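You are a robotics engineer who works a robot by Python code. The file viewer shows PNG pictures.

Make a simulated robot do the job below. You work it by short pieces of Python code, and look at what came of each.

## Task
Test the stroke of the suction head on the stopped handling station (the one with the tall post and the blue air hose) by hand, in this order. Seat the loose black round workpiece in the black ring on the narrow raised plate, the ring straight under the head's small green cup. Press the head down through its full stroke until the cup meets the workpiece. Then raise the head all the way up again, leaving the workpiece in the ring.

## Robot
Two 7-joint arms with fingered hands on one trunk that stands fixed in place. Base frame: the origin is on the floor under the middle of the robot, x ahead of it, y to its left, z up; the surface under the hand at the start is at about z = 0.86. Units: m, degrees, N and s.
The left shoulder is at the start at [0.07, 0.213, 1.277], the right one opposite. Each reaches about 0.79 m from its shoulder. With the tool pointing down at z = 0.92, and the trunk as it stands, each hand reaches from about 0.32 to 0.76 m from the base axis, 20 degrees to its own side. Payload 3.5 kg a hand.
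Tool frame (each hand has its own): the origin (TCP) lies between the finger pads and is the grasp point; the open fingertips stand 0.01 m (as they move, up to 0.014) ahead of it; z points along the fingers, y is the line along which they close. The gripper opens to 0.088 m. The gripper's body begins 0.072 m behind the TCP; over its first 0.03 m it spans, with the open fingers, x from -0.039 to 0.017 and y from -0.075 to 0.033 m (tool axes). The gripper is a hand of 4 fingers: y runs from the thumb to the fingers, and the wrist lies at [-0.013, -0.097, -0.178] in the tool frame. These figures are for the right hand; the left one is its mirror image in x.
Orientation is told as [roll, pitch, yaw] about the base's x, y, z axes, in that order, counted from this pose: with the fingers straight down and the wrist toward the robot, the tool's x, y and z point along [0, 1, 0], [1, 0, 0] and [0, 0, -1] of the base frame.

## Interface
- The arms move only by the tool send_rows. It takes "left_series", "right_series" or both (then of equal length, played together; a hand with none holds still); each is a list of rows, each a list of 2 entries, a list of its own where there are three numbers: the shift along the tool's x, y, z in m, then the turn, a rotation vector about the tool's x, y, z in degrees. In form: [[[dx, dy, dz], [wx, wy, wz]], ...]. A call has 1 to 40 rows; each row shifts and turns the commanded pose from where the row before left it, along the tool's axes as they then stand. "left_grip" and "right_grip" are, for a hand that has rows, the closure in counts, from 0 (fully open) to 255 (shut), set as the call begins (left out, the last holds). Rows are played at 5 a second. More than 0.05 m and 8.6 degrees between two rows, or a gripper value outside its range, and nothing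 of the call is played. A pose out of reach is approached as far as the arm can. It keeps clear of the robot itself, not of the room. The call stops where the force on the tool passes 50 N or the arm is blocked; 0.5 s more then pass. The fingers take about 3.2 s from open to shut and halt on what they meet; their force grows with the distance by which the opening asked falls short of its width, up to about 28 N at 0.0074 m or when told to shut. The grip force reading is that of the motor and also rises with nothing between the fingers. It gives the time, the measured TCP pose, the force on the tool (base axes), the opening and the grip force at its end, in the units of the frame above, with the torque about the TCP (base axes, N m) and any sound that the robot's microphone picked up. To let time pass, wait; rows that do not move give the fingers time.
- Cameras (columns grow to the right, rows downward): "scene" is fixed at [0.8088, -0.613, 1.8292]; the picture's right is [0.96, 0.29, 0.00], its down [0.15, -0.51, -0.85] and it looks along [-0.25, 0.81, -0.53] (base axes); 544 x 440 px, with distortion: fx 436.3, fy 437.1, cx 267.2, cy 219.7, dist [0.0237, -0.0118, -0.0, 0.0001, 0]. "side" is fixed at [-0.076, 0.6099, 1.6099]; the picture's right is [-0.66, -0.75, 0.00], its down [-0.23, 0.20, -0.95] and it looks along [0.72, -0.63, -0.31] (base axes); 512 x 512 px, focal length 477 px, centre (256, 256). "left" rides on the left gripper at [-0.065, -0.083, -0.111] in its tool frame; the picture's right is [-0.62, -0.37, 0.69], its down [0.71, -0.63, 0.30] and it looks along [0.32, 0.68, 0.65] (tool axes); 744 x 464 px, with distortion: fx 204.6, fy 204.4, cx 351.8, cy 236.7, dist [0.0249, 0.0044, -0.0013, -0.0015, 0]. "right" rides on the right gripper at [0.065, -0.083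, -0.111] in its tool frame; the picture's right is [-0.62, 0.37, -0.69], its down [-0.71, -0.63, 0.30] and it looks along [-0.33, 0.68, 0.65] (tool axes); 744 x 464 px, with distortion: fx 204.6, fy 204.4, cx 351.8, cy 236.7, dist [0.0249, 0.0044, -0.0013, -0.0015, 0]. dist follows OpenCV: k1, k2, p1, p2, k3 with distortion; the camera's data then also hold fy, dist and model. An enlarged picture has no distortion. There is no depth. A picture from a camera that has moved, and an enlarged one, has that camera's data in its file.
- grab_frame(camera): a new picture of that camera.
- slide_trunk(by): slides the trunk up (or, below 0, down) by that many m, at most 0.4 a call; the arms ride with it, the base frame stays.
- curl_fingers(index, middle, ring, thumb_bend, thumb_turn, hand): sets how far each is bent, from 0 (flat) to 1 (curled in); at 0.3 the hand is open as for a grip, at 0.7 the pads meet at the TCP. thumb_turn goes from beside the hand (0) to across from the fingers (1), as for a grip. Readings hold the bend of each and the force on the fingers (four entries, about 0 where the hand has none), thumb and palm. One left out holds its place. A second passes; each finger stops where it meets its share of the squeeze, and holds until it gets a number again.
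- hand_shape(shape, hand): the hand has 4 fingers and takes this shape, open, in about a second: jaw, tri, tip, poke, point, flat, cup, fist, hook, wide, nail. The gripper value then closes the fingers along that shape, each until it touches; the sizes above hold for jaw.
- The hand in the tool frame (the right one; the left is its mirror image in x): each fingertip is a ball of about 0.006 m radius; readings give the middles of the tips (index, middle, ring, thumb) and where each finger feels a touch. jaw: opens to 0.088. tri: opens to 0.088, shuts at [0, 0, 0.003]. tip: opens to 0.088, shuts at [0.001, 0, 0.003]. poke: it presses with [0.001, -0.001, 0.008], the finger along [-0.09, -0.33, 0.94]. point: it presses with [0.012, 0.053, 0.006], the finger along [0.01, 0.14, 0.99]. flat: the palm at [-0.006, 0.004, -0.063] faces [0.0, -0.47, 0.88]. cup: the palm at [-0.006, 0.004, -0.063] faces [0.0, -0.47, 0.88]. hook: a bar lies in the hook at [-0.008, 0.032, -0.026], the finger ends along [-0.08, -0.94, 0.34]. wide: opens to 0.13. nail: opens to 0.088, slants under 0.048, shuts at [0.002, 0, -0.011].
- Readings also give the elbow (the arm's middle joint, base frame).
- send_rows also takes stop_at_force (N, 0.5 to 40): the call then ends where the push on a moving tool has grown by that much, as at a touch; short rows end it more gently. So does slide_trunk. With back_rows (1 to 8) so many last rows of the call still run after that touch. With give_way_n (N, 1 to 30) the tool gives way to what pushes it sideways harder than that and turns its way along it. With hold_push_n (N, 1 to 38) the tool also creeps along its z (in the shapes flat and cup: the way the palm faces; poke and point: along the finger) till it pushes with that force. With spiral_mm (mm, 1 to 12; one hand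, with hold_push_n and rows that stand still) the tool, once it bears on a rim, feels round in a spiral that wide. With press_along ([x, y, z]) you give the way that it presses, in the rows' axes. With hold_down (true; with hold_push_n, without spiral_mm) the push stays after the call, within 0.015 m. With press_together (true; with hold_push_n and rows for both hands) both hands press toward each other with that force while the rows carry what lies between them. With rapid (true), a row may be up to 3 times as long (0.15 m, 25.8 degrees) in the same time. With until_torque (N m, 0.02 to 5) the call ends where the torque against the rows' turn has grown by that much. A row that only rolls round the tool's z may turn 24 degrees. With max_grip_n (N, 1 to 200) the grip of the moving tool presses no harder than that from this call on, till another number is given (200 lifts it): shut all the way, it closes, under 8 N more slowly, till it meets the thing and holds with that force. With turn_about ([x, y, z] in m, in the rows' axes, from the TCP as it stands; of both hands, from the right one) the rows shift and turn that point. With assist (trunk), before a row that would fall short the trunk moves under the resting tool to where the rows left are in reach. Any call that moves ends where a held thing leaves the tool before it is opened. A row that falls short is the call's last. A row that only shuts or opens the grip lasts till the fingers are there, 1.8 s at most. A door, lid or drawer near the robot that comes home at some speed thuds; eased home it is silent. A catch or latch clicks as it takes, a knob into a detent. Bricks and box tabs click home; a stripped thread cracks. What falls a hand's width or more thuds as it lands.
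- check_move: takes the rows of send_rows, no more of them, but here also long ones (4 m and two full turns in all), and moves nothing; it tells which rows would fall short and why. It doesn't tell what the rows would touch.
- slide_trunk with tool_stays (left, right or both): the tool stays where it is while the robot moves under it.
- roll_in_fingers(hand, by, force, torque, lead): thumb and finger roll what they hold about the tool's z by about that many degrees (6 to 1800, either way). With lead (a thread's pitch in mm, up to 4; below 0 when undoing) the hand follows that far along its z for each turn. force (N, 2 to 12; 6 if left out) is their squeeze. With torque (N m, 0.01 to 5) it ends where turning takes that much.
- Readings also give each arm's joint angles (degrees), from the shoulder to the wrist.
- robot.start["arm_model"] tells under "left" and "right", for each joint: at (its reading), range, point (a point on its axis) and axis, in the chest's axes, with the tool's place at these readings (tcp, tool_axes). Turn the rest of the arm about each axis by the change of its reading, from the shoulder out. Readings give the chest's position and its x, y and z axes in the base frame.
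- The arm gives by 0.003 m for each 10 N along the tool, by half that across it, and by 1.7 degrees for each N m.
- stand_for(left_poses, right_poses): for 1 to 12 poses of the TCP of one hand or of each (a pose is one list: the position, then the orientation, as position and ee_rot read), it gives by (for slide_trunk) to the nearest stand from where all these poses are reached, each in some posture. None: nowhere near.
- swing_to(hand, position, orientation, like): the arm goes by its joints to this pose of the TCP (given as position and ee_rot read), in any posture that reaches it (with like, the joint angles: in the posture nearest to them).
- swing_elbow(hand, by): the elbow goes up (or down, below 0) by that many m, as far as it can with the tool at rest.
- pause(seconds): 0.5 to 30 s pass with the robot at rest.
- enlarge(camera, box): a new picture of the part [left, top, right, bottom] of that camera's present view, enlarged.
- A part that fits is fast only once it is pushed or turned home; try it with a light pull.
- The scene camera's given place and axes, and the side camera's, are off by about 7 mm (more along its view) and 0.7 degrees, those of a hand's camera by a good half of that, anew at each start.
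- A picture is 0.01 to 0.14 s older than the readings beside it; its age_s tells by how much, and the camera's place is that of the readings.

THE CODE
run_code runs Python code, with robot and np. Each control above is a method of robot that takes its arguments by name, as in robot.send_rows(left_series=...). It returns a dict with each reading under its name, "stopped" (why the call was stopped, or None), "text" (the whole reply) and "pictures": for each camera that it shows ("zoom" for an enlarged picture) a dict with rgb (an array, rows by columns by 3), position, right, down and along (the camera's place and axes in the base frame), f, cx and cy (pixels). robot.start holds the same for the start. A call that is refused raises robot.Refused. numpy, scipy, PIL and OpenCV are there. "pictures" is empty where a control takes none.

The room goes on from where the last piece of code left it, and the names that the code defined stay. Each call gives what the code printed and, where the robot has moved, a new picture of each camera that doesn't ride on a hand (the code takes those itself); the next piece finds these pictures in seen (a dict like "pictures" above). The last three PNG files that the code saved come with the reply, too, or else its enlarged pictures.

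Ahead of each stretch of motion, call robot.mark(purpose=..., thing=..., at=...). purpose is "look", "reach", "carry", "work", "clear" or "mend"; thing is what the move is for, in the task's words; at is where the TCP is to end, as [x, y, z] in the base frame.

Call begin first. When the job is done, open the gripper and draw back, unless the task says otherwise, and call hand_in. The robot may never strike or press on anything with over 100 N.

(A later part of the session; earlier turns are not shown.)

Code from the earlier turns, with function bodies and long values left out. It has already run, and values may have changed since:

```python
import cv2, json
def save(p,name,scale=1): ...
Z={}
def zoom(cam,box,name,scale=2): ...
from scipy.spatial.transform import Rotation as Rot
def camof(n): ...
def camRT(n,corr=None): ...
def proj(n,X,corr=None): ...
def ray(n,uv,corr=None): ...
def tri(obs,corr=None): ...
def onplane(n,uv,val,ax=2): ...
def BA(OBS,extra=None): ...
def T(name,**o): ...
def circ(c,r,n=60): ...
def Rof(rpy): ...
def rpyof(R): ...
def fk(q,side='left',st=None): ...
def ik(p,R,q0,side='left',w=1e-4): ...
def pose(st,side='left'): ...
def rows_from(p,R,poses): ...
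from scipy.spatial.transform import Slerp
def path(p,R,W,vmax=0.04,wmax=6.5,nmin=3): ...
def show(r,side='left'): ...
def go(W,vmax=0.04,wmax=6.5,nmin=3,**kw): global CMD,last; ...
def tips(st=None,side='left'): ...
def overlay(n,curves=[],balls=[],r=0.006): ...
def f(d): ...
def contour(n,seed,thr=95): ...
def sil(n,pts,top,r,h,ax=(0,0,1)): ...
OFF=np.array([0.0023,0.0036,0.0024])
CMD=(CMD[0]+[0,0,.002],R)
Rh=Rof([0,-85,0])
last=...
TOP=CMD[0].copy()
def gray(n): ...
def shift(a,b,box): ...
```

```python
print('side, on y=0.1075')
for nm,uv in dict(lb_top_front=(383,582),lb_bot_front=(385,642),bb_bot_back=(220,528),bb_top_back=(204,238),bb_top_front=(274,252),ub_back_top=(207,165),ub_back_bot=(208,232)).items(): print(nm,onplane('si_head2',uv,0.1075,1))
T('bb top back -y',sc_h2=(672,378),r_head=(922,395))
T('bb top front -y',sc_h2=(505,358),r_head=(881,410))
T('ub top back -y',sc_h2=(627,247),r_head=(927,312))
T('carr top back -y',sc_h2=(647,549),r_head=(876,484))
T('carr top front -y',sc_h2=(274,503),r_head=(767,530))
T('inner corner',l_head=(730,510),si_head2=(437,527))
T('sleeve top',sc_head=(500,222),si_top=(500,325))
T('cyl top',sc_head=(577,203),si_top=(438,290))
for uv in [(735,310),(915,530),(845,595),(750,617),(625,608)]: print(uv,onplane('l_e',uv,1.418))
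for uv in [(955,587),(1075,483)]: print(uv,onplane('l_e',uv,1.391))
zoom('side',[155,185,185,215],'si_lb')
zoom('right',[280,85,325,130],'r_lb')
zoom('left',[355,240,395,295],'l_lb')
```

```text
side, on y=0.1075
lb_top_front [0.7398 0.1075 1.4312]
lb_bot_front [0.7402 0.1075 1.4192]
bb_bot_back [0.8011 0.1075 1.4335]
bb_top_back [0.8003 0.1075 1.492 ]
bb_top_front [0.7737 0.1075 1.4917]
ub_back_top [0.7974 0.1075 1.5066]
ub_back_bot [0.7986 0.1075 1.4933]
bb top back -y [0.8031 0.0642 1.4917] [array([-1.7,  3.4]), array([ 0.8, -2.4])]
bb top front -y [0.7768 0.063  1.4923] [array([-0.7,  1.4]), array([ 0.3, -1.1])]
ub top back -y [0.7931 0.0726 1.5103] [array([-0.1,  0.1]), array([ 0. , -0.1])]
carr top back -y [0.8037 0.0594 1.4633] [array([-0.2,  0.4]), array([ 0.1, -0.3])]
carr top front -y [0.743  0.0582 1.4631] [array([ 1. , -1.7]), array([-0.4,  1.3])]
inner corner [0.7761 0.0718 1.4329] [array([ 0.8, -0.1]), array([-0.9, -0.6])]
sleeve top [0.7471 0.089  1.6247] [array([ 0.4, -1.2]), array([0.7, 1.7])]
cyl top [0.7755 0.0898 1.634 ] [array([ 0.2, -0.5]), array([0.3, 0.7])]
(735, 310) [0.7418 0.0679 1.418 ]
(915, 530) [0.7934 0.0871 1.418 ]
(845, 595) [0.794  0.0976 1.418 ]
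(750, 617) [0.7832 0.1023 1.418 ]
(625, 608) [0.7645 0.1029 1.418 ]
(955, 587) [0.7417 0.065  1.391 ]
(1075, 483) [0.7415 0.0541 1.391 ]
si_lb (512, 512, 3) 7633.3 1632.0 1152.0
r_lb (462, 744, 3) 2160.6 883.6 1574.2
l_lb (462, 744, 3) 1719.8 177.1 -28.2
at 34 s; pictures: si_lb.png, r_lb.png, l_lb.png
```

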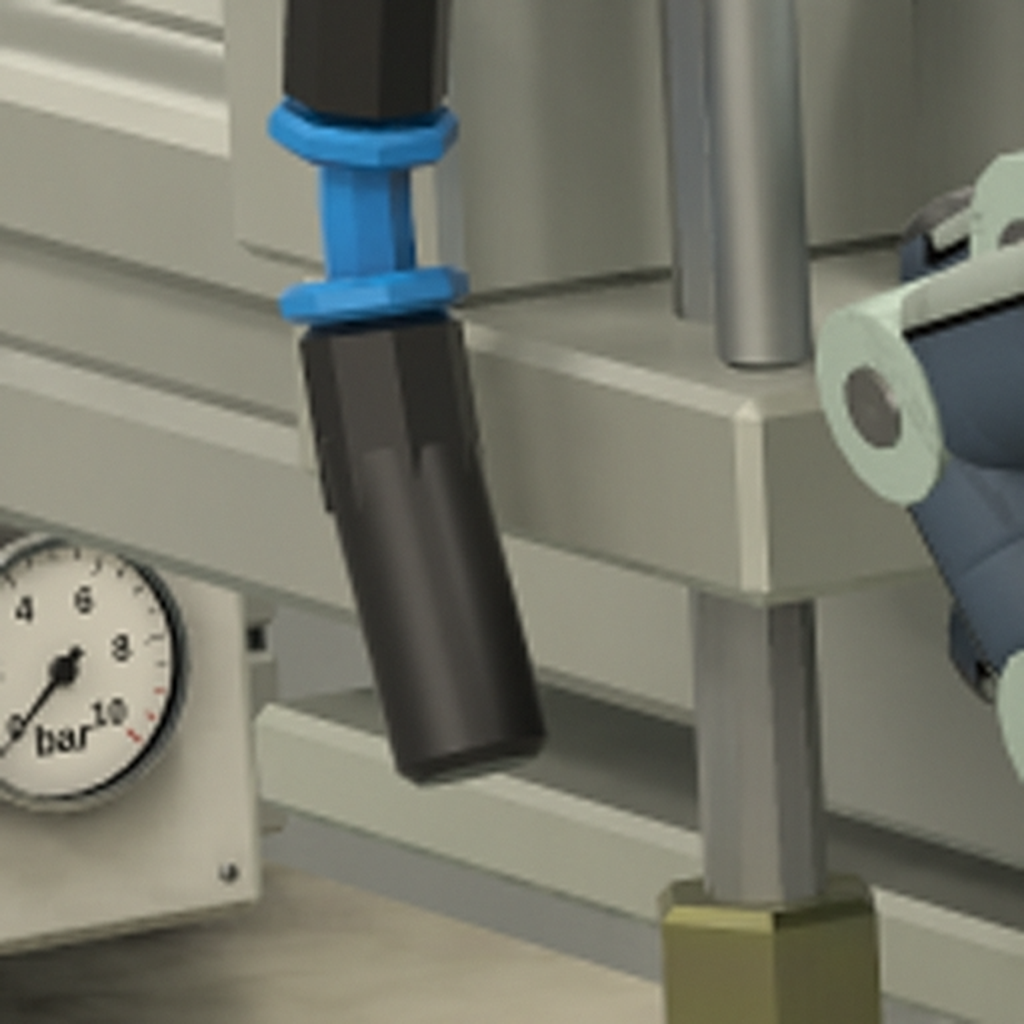

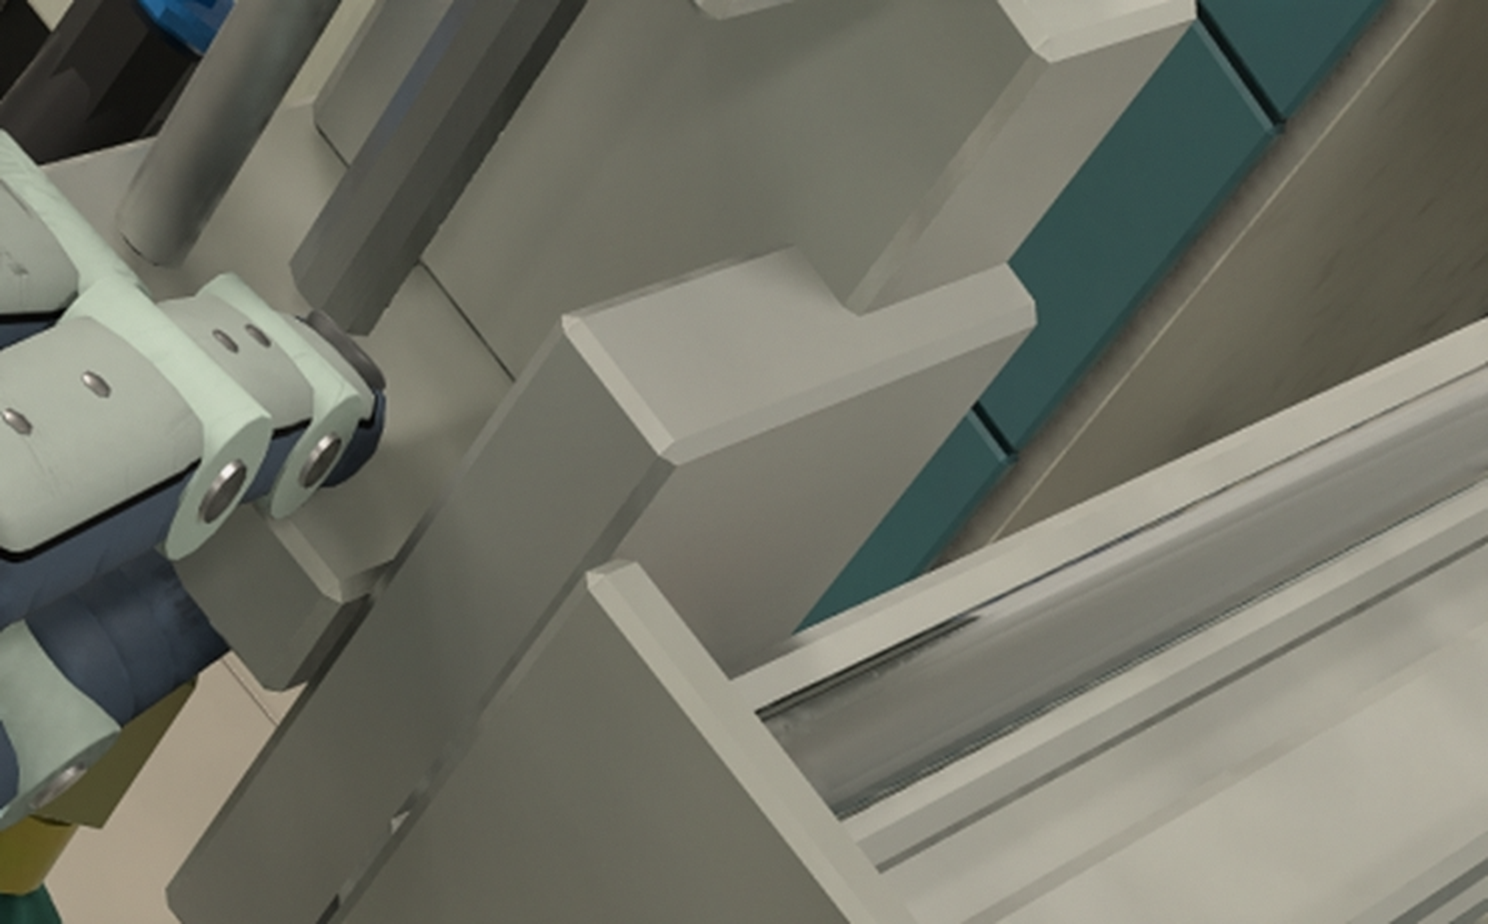

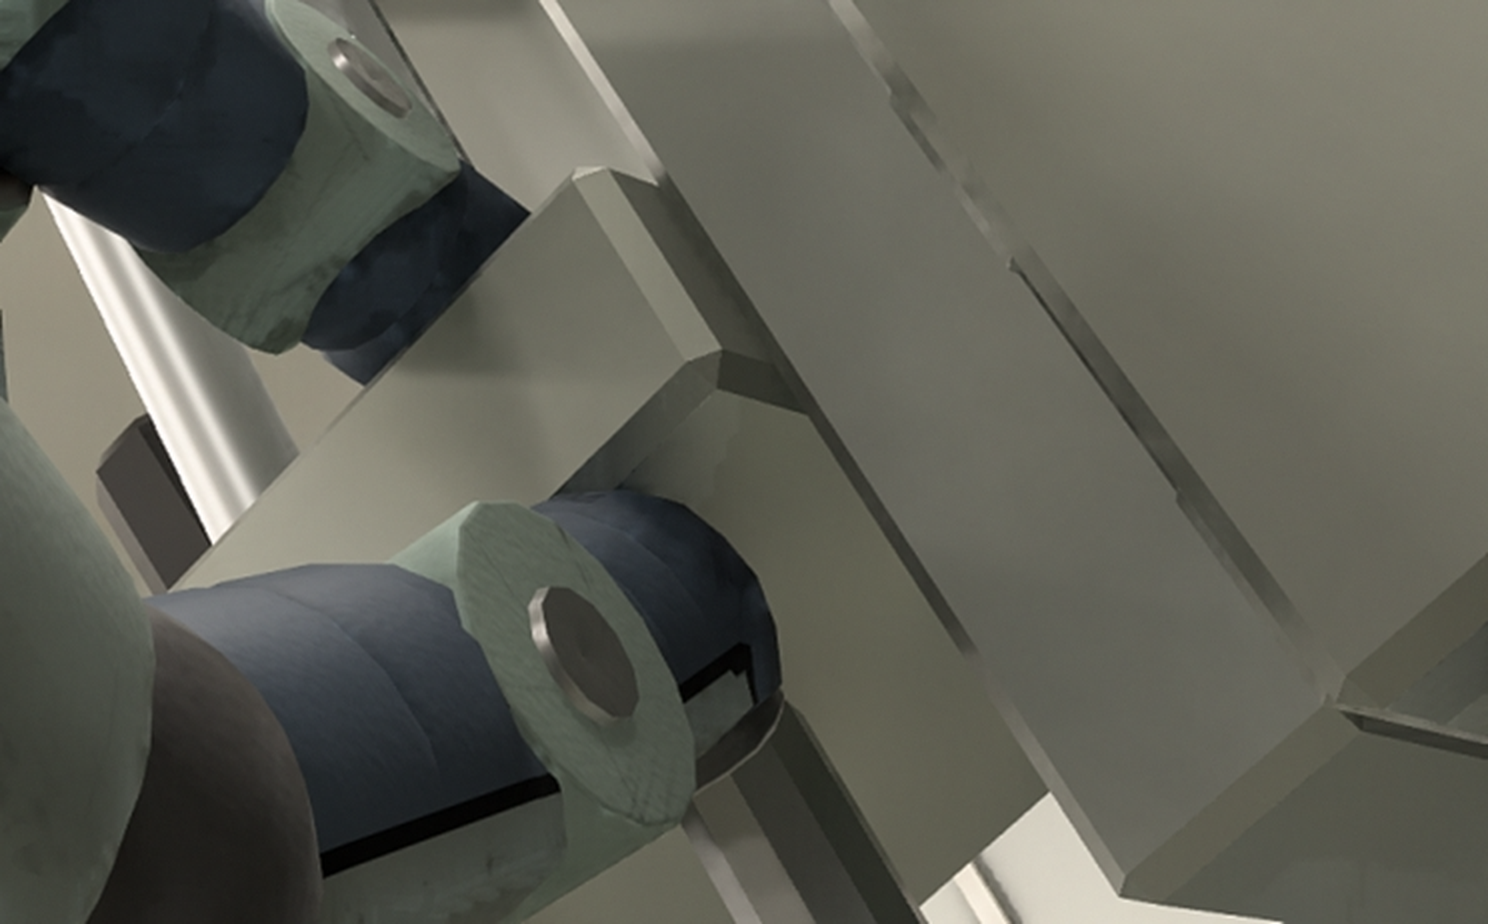

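```python
def onvert(n,uv,xy):
    t,d=ray(n,uv); s=((np.array(xy)-t[:2])@d[:2])/(d[:2]@d[:2]); return t+s*d
for nm,uv in dict(nut_top=(391,741),nut_bot=(395,849),brass_bot=(396,902)).items(): print(nm,onvert('si_head2',uv,(0.7654-.0066,0.0924+.004)))
print('nut axis',onvert('si_head2',(392.5,790),(0.7654,0.0924)), T('nut',si_head2=(392.5,790),l_head=(792,707),r_head=(588,598)))
# hand joints from the earlier scene picture (gap 0.033)
pd=np.array([0.7106,0.0845,1.4244])+[0.0012,0.0038,0.0007]; Rd=Rof([-11.9,-85,11.6])
for nm,uv,xx in [('iDIP',(395,375),-.009),('iPIP',(285,338),-.012),('iMCP',(82,338),-.009),('tIP',(316,645),-.008),('tMCP',(182,606),0),('mDIP',(293,455),.002),('mMCP',(105,272),.011)]:
    print(nm,Rd.T@(onplane('sc_d',uv,pd[1]+xx,1)-pd))
```

```text
nut_top [0.7585 0.096  1.3946]
nut_bot [0.7587 0.0962 1.3723]
brass_bot [0.7589 0.0965 1.3612]
nut [0.7647 0.0928 1.383 ] [array([-1.5, -0.3]), array([-0.4, -2.1]), array([-1.8,  1.2])]
nut axis [0.7652 0.0921 1.3827] [0.7647 0.0928 1.383 ]
iDIP [-0.0096  0.0304 -0.0084]
iPIP [-0.0128  0.0347 -0.0291]
iMCP [-0.0098  0.0239 -0.0671]
tIP [-0.0075 -0.0314 -0.0144]
tMCP [ 0.0004 -0.0346 -0.0424]
mDIP [ 0.0018  0.0029 -0.026 ]
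mMCP [ 0.0101  0.0281 -0.0682]
at 34 s; pictures: none, as the robot has not moved
```

```python
BOX=dict(carr=([.742,.057,1.391],[.805,.0708,1.464]),lb=([.739,.070,1.4185],[.794,.108,1.4325]),endpl=([.730,.013,1.389],[.738,.055,1.46]),
 beam=([.738,.013,1.385],[1.2,.057,1.44]),bpl=([.728,.012,1.372],[1.2,.0535,1.380]),pblock=([.728,.161,1.188],[.762,.2,1.323]),post=([.748,.2,.86],[.8,.25,1.85]),
 plate=([.716,.038,1.12],[1.2,.142,1.1305]),ring=([.736,.063,1.13],[.795,.122,1.1345]),wp=([.7455,.073,1.13],[.785,.112,1.153]),panel=([.44,.17,.86],[.675,.5,1.08]),fit=([.754,.111,1.405],[.772,.123,1.462]))
def hand(gap):
    g=(gap-.033)/2; S=[]
    def chain(pts):
        for (a,ra),(b,rb) in zip(pts[:-1],pts[1:]):
            for u in np.linspace(0,1,5): S.append((*(np.array(a)*(1-u)+np.array(b)*u),ra*(1-u)+rb*u))
    chain([((0,.0225+g,.004),.0065),((-.002,.030+.75*g,-.0085),.0085),((-.005,.0345+.45*g,-.029),.009),((-.01,.024,-.067),.012)])
    chain([((0,-.0228-g,.004),.007),((0,-.0314-.8*g,-.0144),.009),((0,-.0346-.5*g,-.042),.009),((0,-.035,-.07),.015)])
    chain([((.008,-.003,-.04),.007),((.009,.003,-.026),.009),((.009,.027,-.027),.009),((.01,.028,-.068),.012)])
    chain([((.021,-.006,-.046),.007),((.023,.0,-.031),.009),((.026,.024,-.03),.009),((.029,.024,-.068),.012)])
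    chain([((.01,0,-.09),.03),((.013,-.055,-.125),.042),((.013,-.097,-.178),.045)]); S.append((-.065,-.083,-.111,.025))
    return np.array(S)
def clear(p,R,gap,skip=()):
    S=hand(gap); W=p+S[:,:3]@R.T
    return {k:round(float((np.linalg.norm(W-np.clip(W,*b),axis=1)-S[:,3]).min())*1000,1) for k,b in BOX.items() if k not in skip}
RS=np.array([[0,0,-1],[0,1,0],[1,0,0.]]).T
def Rside(yaw,down,roll=0): return Rot.from_euler('xyz',[roll,down,yaw],degrees=True).as_matrix()@RS
NUT=np.array([0.7651,0.0925,1.3805])
for yaw in(-10,-20,-25,-30):
  for down in(0,8,15):
    R=Rside(yaw,down); p=NUT-R[:,2]*.003
    out={}
    for pp,g in [(p,.027),(p,.01),(p-[0,0,.1],.01),(p-[0,0,.204],.01)]:
        for k,v in clear(pp,R,g).items(): out[k]=min(out.get(k,99),v)
    print(yaw,down,{k:v for k,v in out.items() if v<16})
R=Rside(-22,5); p=NUT-OFF-R[:,2]*.003; p0,R_=pose(last)
W=[(p0-[.04,0,0],R_),(p-R[:,2]*.06,R),(p,R),(p-[0,0,.1],R),(p-[0,0,.21],R)]
print(robot.check_move(left_series=rows_from(p0,R_,W))['text'])
q=np.array(last['left_joint angles'])
for pp,RR in W:
    q,e=ik(pp,RR,q); print(q.round(0),round(e,4),fk(q)[2][[3,5]].ravel())
```

```text
-10 0 {'carr': 1.5, 'endpl': 5.8, 'beam': 1.9, 'bpl': 4.5, 'plate': 7.9, 'ring': 7.0, 'wp': 1.8, 'fit': 13.1}
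-10 8 {'carr': -0.9, 'endpl': 4.0, 'beam': 1.1, 'bpl': 4.7, 'plate': 15.5, 'ring': 12.0, 'wp': 5.3, 'fit': 10.0}
-10 15 {'carr': -3.0, 'endpl': 3.2, 'beam': 0.9, 'bpl': 5.3, 'wp': 8.9, 'fit': 7.1}
-20 0 {'carr': 2.0, 'endpl': 9.3, 'beam': 5.9, 'bpl': 8.7, 'pblock': 12.8, 'plate': 6.5, 'ring': 7.5, 'wp': -0.6, 'fit': 12.3}
-20 8 {'carr': -0.4, 'endpl': 8.3, 'beam': 5.3, 'bpl': 8.9, 'pblock': 12.9, 'plate': 15.5, 'ring': 12.6, 'wp': 3.1, 'fit': 8.6}
-20 15 {'carr': -2.5, 'endpl': 7.5, 'beam': 5.0, 'bpl': 9.2, 'pblock': 12.9, 'wp': 7.1, 'fit': 5.4}
-25 0 {'carr': 2.4, 'endpl': 11.4, 'beam': 8.2, 'bpl': 11.1, 'pblock': 7.5, 'plate': 5.9, 'ring': 7.8, 'wp': -1.1, 'fit': 12.2}
-25 8 {'carr': 0.7, 'endpl': 10.5, 'beam': 7.6, 'bpl': 11.2, 'pblock': 7.4, 'plate': 15.3, 'ring': 12.7, 'wp': 2.6, 'fit': 8.5}
-25 15 {'carr': -1.2, 'endpl': 9.8, 'beam': 7.3, 'bpl': 11.4, 'pblock': 7.5, 'wp': 6.5, 'fit': 5.4}
-30 0 {'carr': 3.2, 'endpl': 13.7, 'beam': 10.8, 'bpl': 13.6, 'pblock': 1.6, 'plate': 6.3, 'ring': 8.0, 'wp': -1.9, 'fit': 12.4}
-30 8 {'carr': 1.6, 'endpl': 12.9, 'beam': 10.3, 'bpl': 13.7, 'pblock': 1.8, 'plate': 15.5, 'ring': 13.0, 'wp': 2.1, 'fit': 8.8}
-30 15 {'carr': 0.2, 'endpl': 12.2, 'beam': 9.9, 'bpl': 13.8, 'pblock': 1.6, 'wp': 6.2, 'fit': 5.7}
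every row is in reach
left fingertips at the last pose, as now bent (base frame): [[0.765, 0.102, 1.164], [0.709, 0.108, 1.163], [0.701, 0.109, 1.15], [0.754, 0.085, 1.166]]
[138.  -3.  25.  84.  28.  70.   4.] 0.0 [0.2847 0.1822 1.4776 0.5198 0.0928 1.3358]
[126.  16.  66.  80.  61.  47.  68.] 0.0001 [0.31   0.2644 1.4402 0.503  0.0894 1.3865]
[121.   6.  62.  60.  49.  40.  58.] 0.0 [0.3291 0.2162 1.4178 0.5585 0.067  1.3813]
[113.   7.  58.  66.  45.  50.  64.] 0.0 [0.3471 0.2222 1.377  0.5585 0.067  1.2813]
[102.   4.  50.  63.  36.  57.  67.] 0.0 [0.3617 0.2101 1.3189 0.5585 0.067  1.1713]
at 34 s; pictures: scene, side
```

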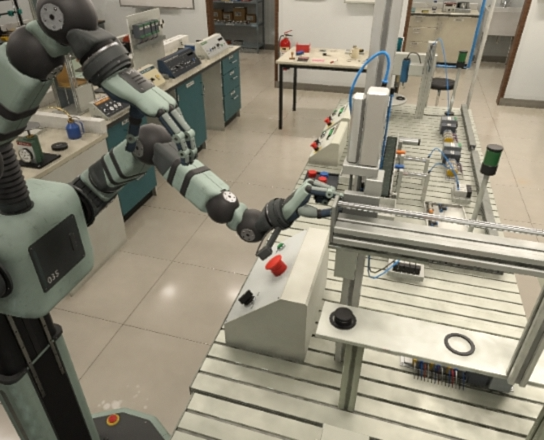

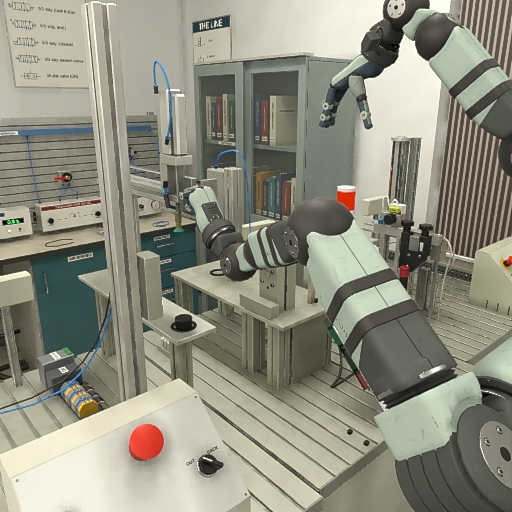

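```python
def clear(p,R,gap,skip=()):
    S=hand(gap); W=p+S[:,:3]@R.T
    o={k:round(float((np.linalg.norm(W-np.clip(W,*b),axis=1)-S[:,3]).min())*1000,1) for k,b in BOX.items() if k not in skip}
    dr=np.maximum(0,np.linalg.norm(W[:,:2]-NUT[:2],axis=1)-.02); dz=np.maximum(0,W[:,2]-1.153); o['wp']=round(float((np.hypot(dr,dz)-S[:,3]).min()*1000),1)
    return o
for yaw in(-18,-23):
  for down in(8,12,16):
   for roll in (8,14):
    R=Rside(yaw,down,roll); p=NUT-R[:,2]*.0035
    out={}
    for pp,g in [(p-R[:,2]*.01*[1,1,0],.027),(p-R[:,2]*.02*[1,1,0],.027),(p,.027),(p,.01),(p-[0,0,.1],.01),(p-[0,0,.204],.01)]:
        for k,v in clear(pp,R,g).items(): out[k]=min(out.get(k,99),v)
    print(yaw,down,roll,{k:v for k,v in out.items() if v<14})
```

```text
-18 8 8 {'carr': 3.4, 'endpl': 9.8, 'beam': 6.1, 'bpl': 8.3, 'wp': 9.4, 'fit': 5.3}
-18 8 14 {'carr': 6.1, 'endpl': 12.0, 'beam': 8.1, 'bpl': 9.0, 'pblock': 13.3, 'wp': 9.7, 'fit': 2.4}
-18 12 8 {'carr': 2.2, 'endpl': 9.1, 'beam': 5.6, 'bpl': 8.4, 'wp': 11.4, 'fit': 3.3}
-18 12 14 {'carr': 5.0, 'endpl': 11.3, 'beam': 7.5, 'bpl': 9.1, 'pblock': 13.3, 'wp': 11.8, 'fit': 0.6}
-18 16 8 {'carr': 1.0, 'endpl': 8.5, 'beam': 5.3, 'bpl': 8.4, 'pblock': 13.9, 'wp': 13.5, 'fit': 1.3}
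-18 16 14 {'carr': 3.9, 'endpl': 10.6, 'beam': 7.0, 'bpl': 9.2, 'pblock': 13.2, 'wp': 13.7, 'fit': -1.4}
-23 8 8 {'carr': 4.1, 'endpl': 11.8, 'beam': 8.3, 'bpl': 10.7, 'pblock': 8.5, 'wp': 9.4, 'fit': 4.7}
-23 8 14 {'carr': 6.9, 'endpl': 13.9, 'beam': 10.2, 'bpl': 11.4, 'pblock': 7.5, 'wp': 9.7, 'fit': 1.9}
-23 12 8 {'carr': 3.1, 'endpl': 11.2, 'beam': 7.9, 'bpl': 10.7, 'pblock': 8.5, 'wp': 11.4, 'fit': 2.8}
-23 12 14 {'carr': 6.0, 'endpl': 13.3, 'beam': 9.7, 'bpl': 11.5, 'pblock': 7.7, 'wp': 11.8, 'fit': -0.0}
-23 16 8 {'carr': 2.0, 'endpl': 10.7, 'beam': 7.6, 'bpl': 10.8, 'pblock': 8.5, 'wp': 13.5, 'fit': 1.0}
-23 16 14 {'carr': 4.9, 'endpl': 12.7, 'beam': 9.3, 'bpl': 11.6, 'pblock': 7.8, 'wp': 13.7, 'fit': -1.9}
at 34 s; pictures: none, as the robot has not moved
```

```python
Rn=Rside(-20,5,8); OFF2=np.array([0.0012,0.0038,0.0007]); NUT[2]=1.380
PN=NUT-OFF2-Rn[:,2]*.0035; hz=Rn[:,2]*[1,1,0]; hz/=np.linalg.norm(hz)
robot.mark(purpose='mend',thing='suction head: new grip on its brass nut, as the block does not slide',at=list(map(float,PN)))
CMD=pose(last)
go([(CMD[0]+[0,0,.003],CMD[1])],left_grip=172)
assert last['left_finger_gap']>0.02
Rm=Slerp([0,1],Rot.from_matrix([CMD[1],Rn]))
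W=[(CMD[0]+[-.025,0,0],CMD[1]),([0.706,0.09,1.405],Rm(.45).as_matrix()),([0.712,0.101,1.382],Rm(.9).as_matrix()),(PN-hz*.035,Rn)]
for pp,RR in path(*CMD,W,0.02,7)[2:]: print(min(clear(pp+OFF2,RR,.028).items(),key=lambda kv:kv[1]),end=' ')
go(W,vmax=0.02,wmax=7)
zoom('scene',[290,170,390,260],'sc_f'); overlay('sc_f',[],tips()+OFF2)
zoom('side',[150,180,230,260],'si_f'); overlay('si_f',[],tips()+OFF2)
zoom('right',[215,75,315,175],'r_f'); overlay('r_f',[],tips()+OFF2)
```

```text
4 rows
stopped: None t 36.8
  left_position [0.7448, 0.0818, 1.4203]
  left_ee_rot [-10.1, -85.2, 9.6]
  left_contact_force [0.7, -0.2, -0.1]
  left_torque [-0.03, 0.01, 0.0]
  left_finger_gap 0.0312
  left_finger_force 0.1
  left_shape tip
  left_bend [0.56, 0.93, 0.95, 0.55, 1.0]
  left_finger forces [0.1, 0.0, 0.0, 0.0, 0.0, 0.1]
  left_fingertips [[0.0, 0.021, 0.0027], [0.006, -0.0019, -0.0392], [0.0211, -0.0067, -0.0459], [0.0, -0.0207, 0.0018]]
  left_joint angles [133.9, -6.8, 19.3, 73.6, 23.0, 63.1, 3.8]
  left_elbow [0.2962, 0.167, 1.4609]
  left joints allow a turn about the tool's z of [20.0, -140.0]
  chest position [0.0047, -0.0005, 1.2772]
('lb', 13.0) ('lb', 14.9) ('lb', 15.9) ('lb', 16.7) ('lb', 17.5) ('lb', 17.4) ('lb', 17.0) ('lb', 18.2) ('lb', 21.3) ('lb', 25.4) ('fit', 28.5) ('fit', 26.4) ('fit', 21.7) ('carr', 19.0) 16 rows
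stopped: None t 40.4
  left_position [0.7265, 0.1038, 1.3781]
  left_ee_rot [-83.8, -7.5, 69.4]
  left_contact_force [0.4, 0.2, 0.0]
  left_torque [0.02, -0.01, -0.02]
  left_finger_gap 0.0312
  left_finger_force 0.0
  left_shape tip
  left_bend [0.56, 0.93, 0.95, 0.55, 1.0]
  left_finger forces [0.1, 0.0, 0.0, 0.0, 0.0, 0.0]
  left_fingertips [[0.0004, 0.0194, 0.0031], [0.006, -0.0019, -0.0392], [0.0211, -0.0067, -0.0459], [0.0, -0.0207, 0.0018]]
  left_joint angles [107.9, 19.7, 91.6, 76.4, 49.9, 67.1, 30.9]
  left_elbow [0.3434, 0.2836, 1.3695]
  left joints allow a turn about the tool's z of [90.0, -100.0]
  chest position [0.0048, -0.0001, 1.2772]
sc_f (442, 544, 3) 2145.1 -85.5 243.7
si_f (512, 512, 3) 3053.3 678.4 486.4
r_f (462, 744, 3) 965.4 773.5 747.5
at 40 s; pictures: scene, side, sc_f.png, si_f.png, r_f.png
```

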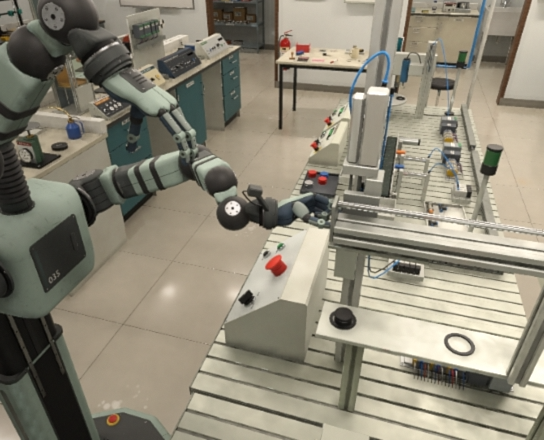

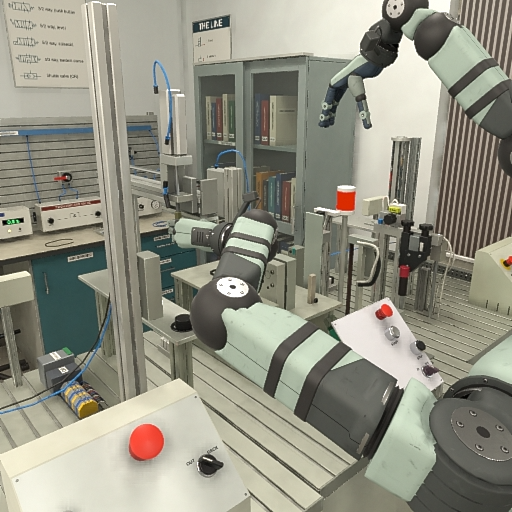

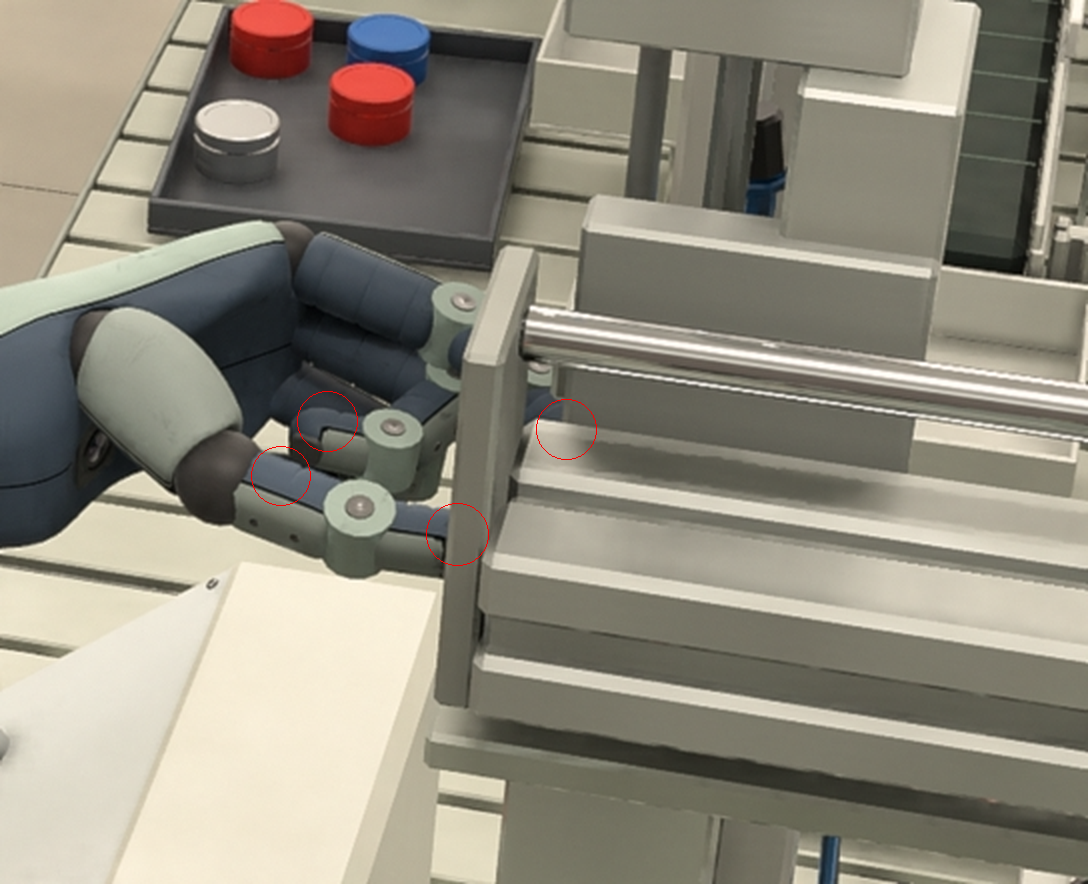

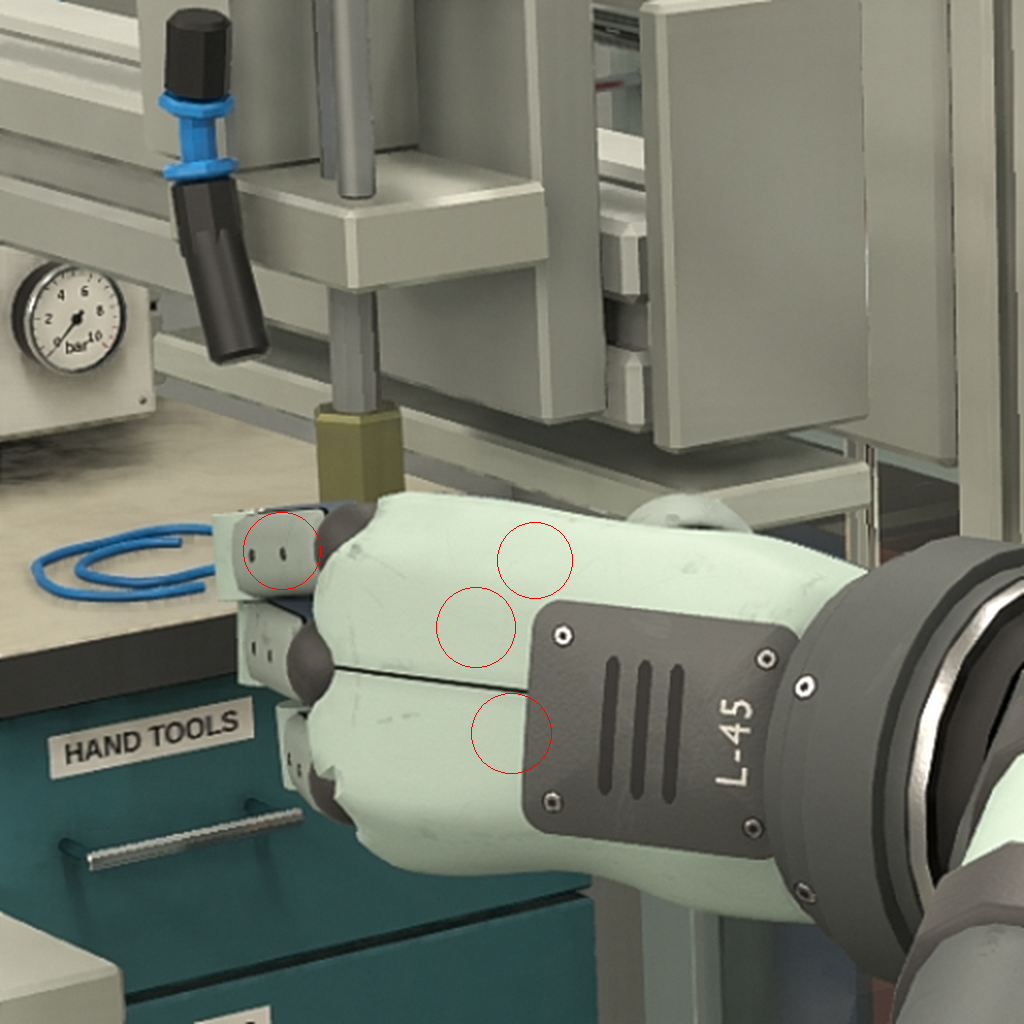

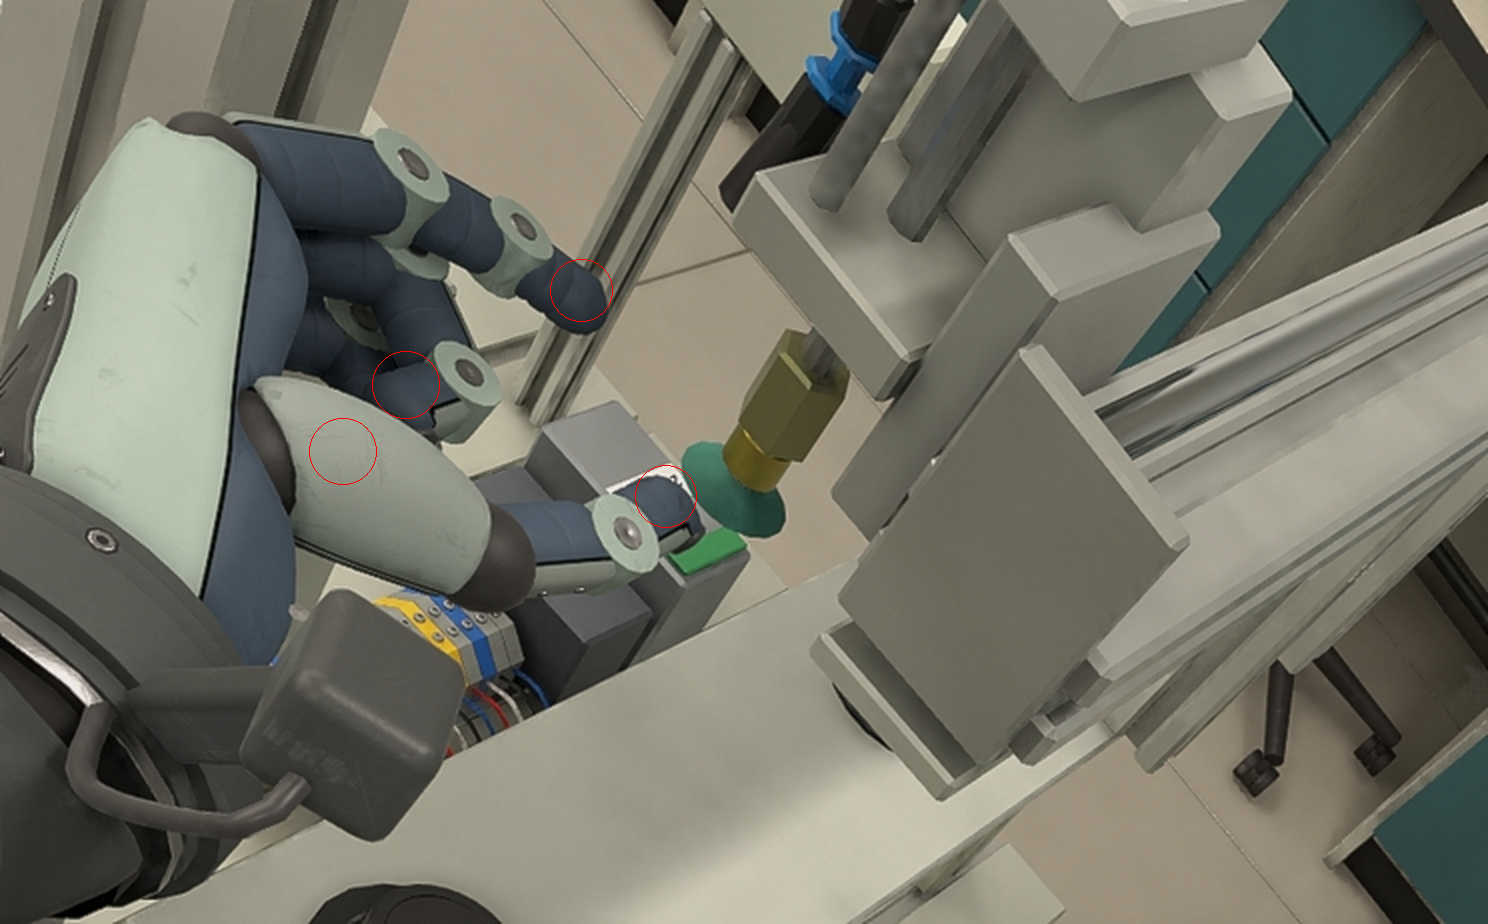

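```python
p,R=pose(last)
for nm,a,b in [('iPIP',(462,301),(412,163)),('tIP',(360,506),(626,533)),('mDIP',(393,427),(470,372)),('iDIP',(540,368),(521,226))]:
    X=T(nm,sc_f=a,r_f=b); print('   tool',R.T@(X-p-OFF2))
print(tips()+OFF2)
a=onplane('r_f',(577,302),1.381); b=onplane('r_f',(666,510),1.3757); print(a,b,(a+b)/2)
print('nut seen',onplane('r_f',(795,398),1.383),'lb_p',onplane('r_f',(758,175),1.4311))
print('cmd',CMD[0],'shift',NUT-(a+b)/2,hz*.035)
zoom('left',[280,170,480,330],'l_f'); overlay('l_f',[],tips())
```

```text
iPIP [0.7114 0.1452 1.394 ] [array([-1.5,  2.1]), array([ 0.5, -3.3])]
   tool [-0.0081  0.0312 -0.0295]
tIP [0.7031 0.0831 1.3811] [array([-2.4,  2.9]), array([ 0.8, -4. ])]
   tool [-0.0048 -0.031  -0.015 ]
mDIP [0.7033 0.1186 1.3782] [array([-1.6,  2.1]), array([ 0.5, -3.1])]
   tool [ 0.0037  0.0016 -0.0265]
iDIP [0.7295 0.1349 1.3873] [array([-1.3,  1.9]), array([ 0.4, -2.7])]
   tool [-0.0041  0.0271 -0.0084]
[[0.7373 0.1246 1.3806]
 [0.69   0.12   1.3768]
 [0.6813 0.1202 1.362 ]
 [0.7222 0.0878 1.3759]]
[0.7338 0.1227 1.381 ] [0.7199 0.0856 1.3757] [0.7269 0.1042 1.3783]
nut seen [0.7629 0.0927 1.383 ] lb_p [0.7373 0.1078 1.4311]
cmd [0.7277 0.1019 1.3796] shift [ 0.0382 -0.0117  0.0016] [ 0.0329 -0.012  -0.    ]
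l_f (462, 744, 3) 592.4 291.2 192.3
at 40 s; pictures: l_f.png
```

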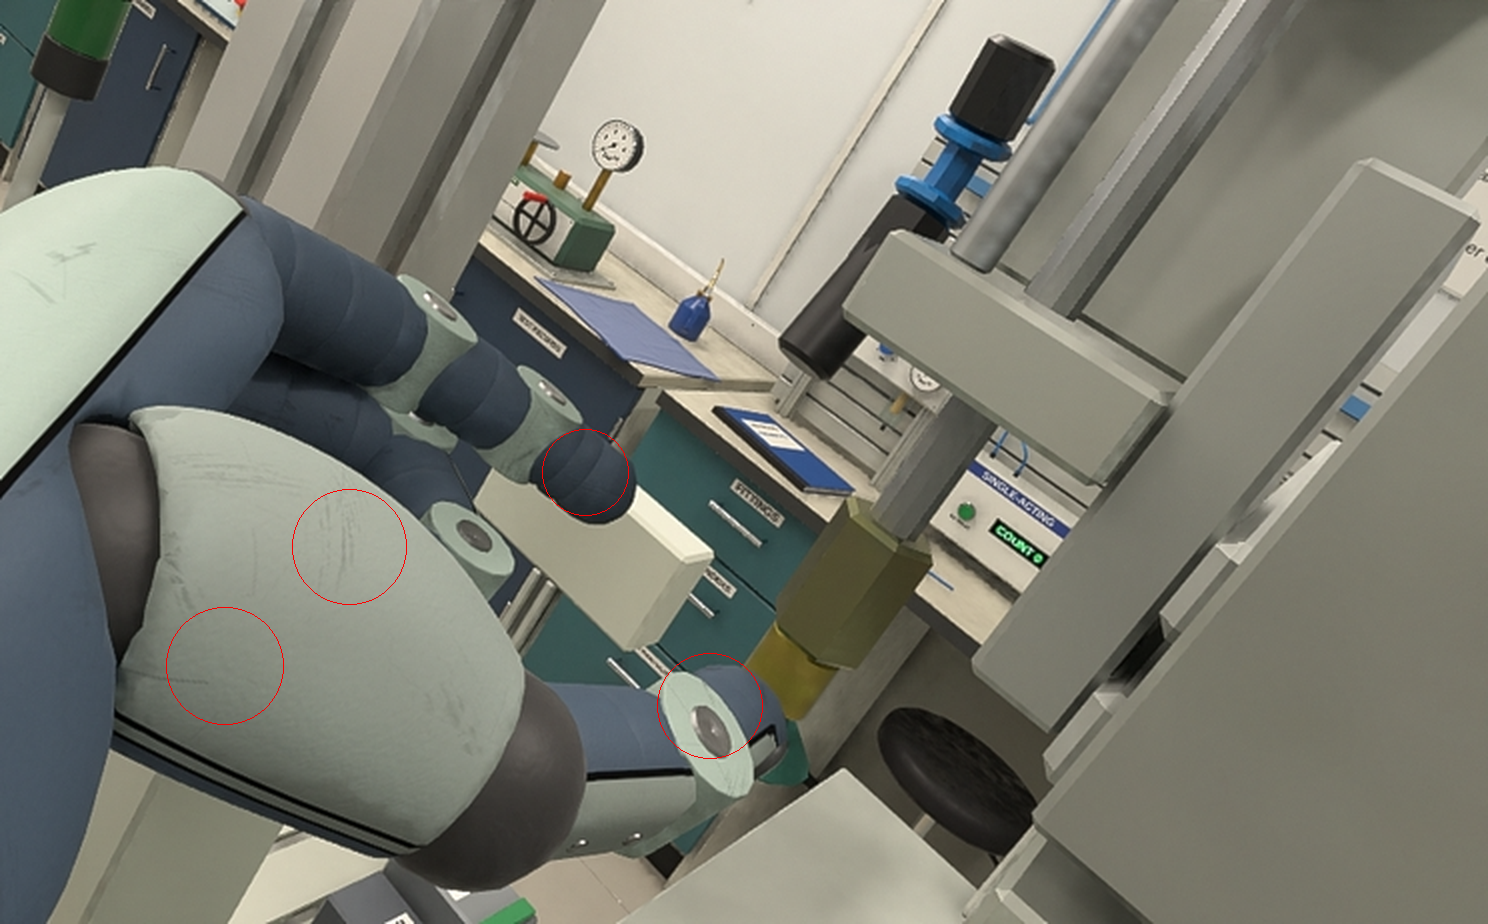

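```python
go([(CMD[0]+[0.0362,-0.012,0.0018],Rn)],vmax=0.008,stop_at_force=4,left_grip=182)
zoom('side',[150,180,230,260],'si_f'); overlay('si_f',[],tips()+OFF2)
zoom('right',[235,95,305,165],'r_f')
zoom('left',[310,200,430,310],'l_f')
```

```text
8 rows
stopped: None t 42.5
  left_position [0.7648, 0.0896, 1.3788]
  left_ee_rot [-83.8, -7.6, 69.4]
  left_contact_force [0.4, 0.8, -0.2]
  left_torque [0.02, 0.0, 0.03]
  left_finger_gap 0.0238
  left_finger_force 0.1
  left_shape tip
  left_bend [0.58, 0.93, 0.95, 0.58, 1.0]
  left_finger forces [0.0, 0.1, 0.0, 0.0, 0.0, 0.0]
  left_fingertips [[-0.0016, 0.0179, 0.0029], [0.0066, -0.0026, -0.039], [0.0211, -0.0067, -0.0459], [-0.0004, -0.0186, 0.0021]]
  left_joint angles [109.2, 13.2, 85.1, 63.1, 39.9, 59.9, 25.6]
  left_elbow [0.3457, 0.2527, 1.3708]
  left joints allow a turn about the tool's z of [240.0, -70.0]
  chest position [0.005, -0.0004, 1.2772]
si_f (512, 512, 3) 3053.3 678.4 486.4
r_f (462, 744, 3) 1373.8 912.2 935.8
l_f (462, 744, 3) 859.9 295.6 153.9
at 43 s; pictures: scene, side, si_f.png, r_f.png, l_f.png
```

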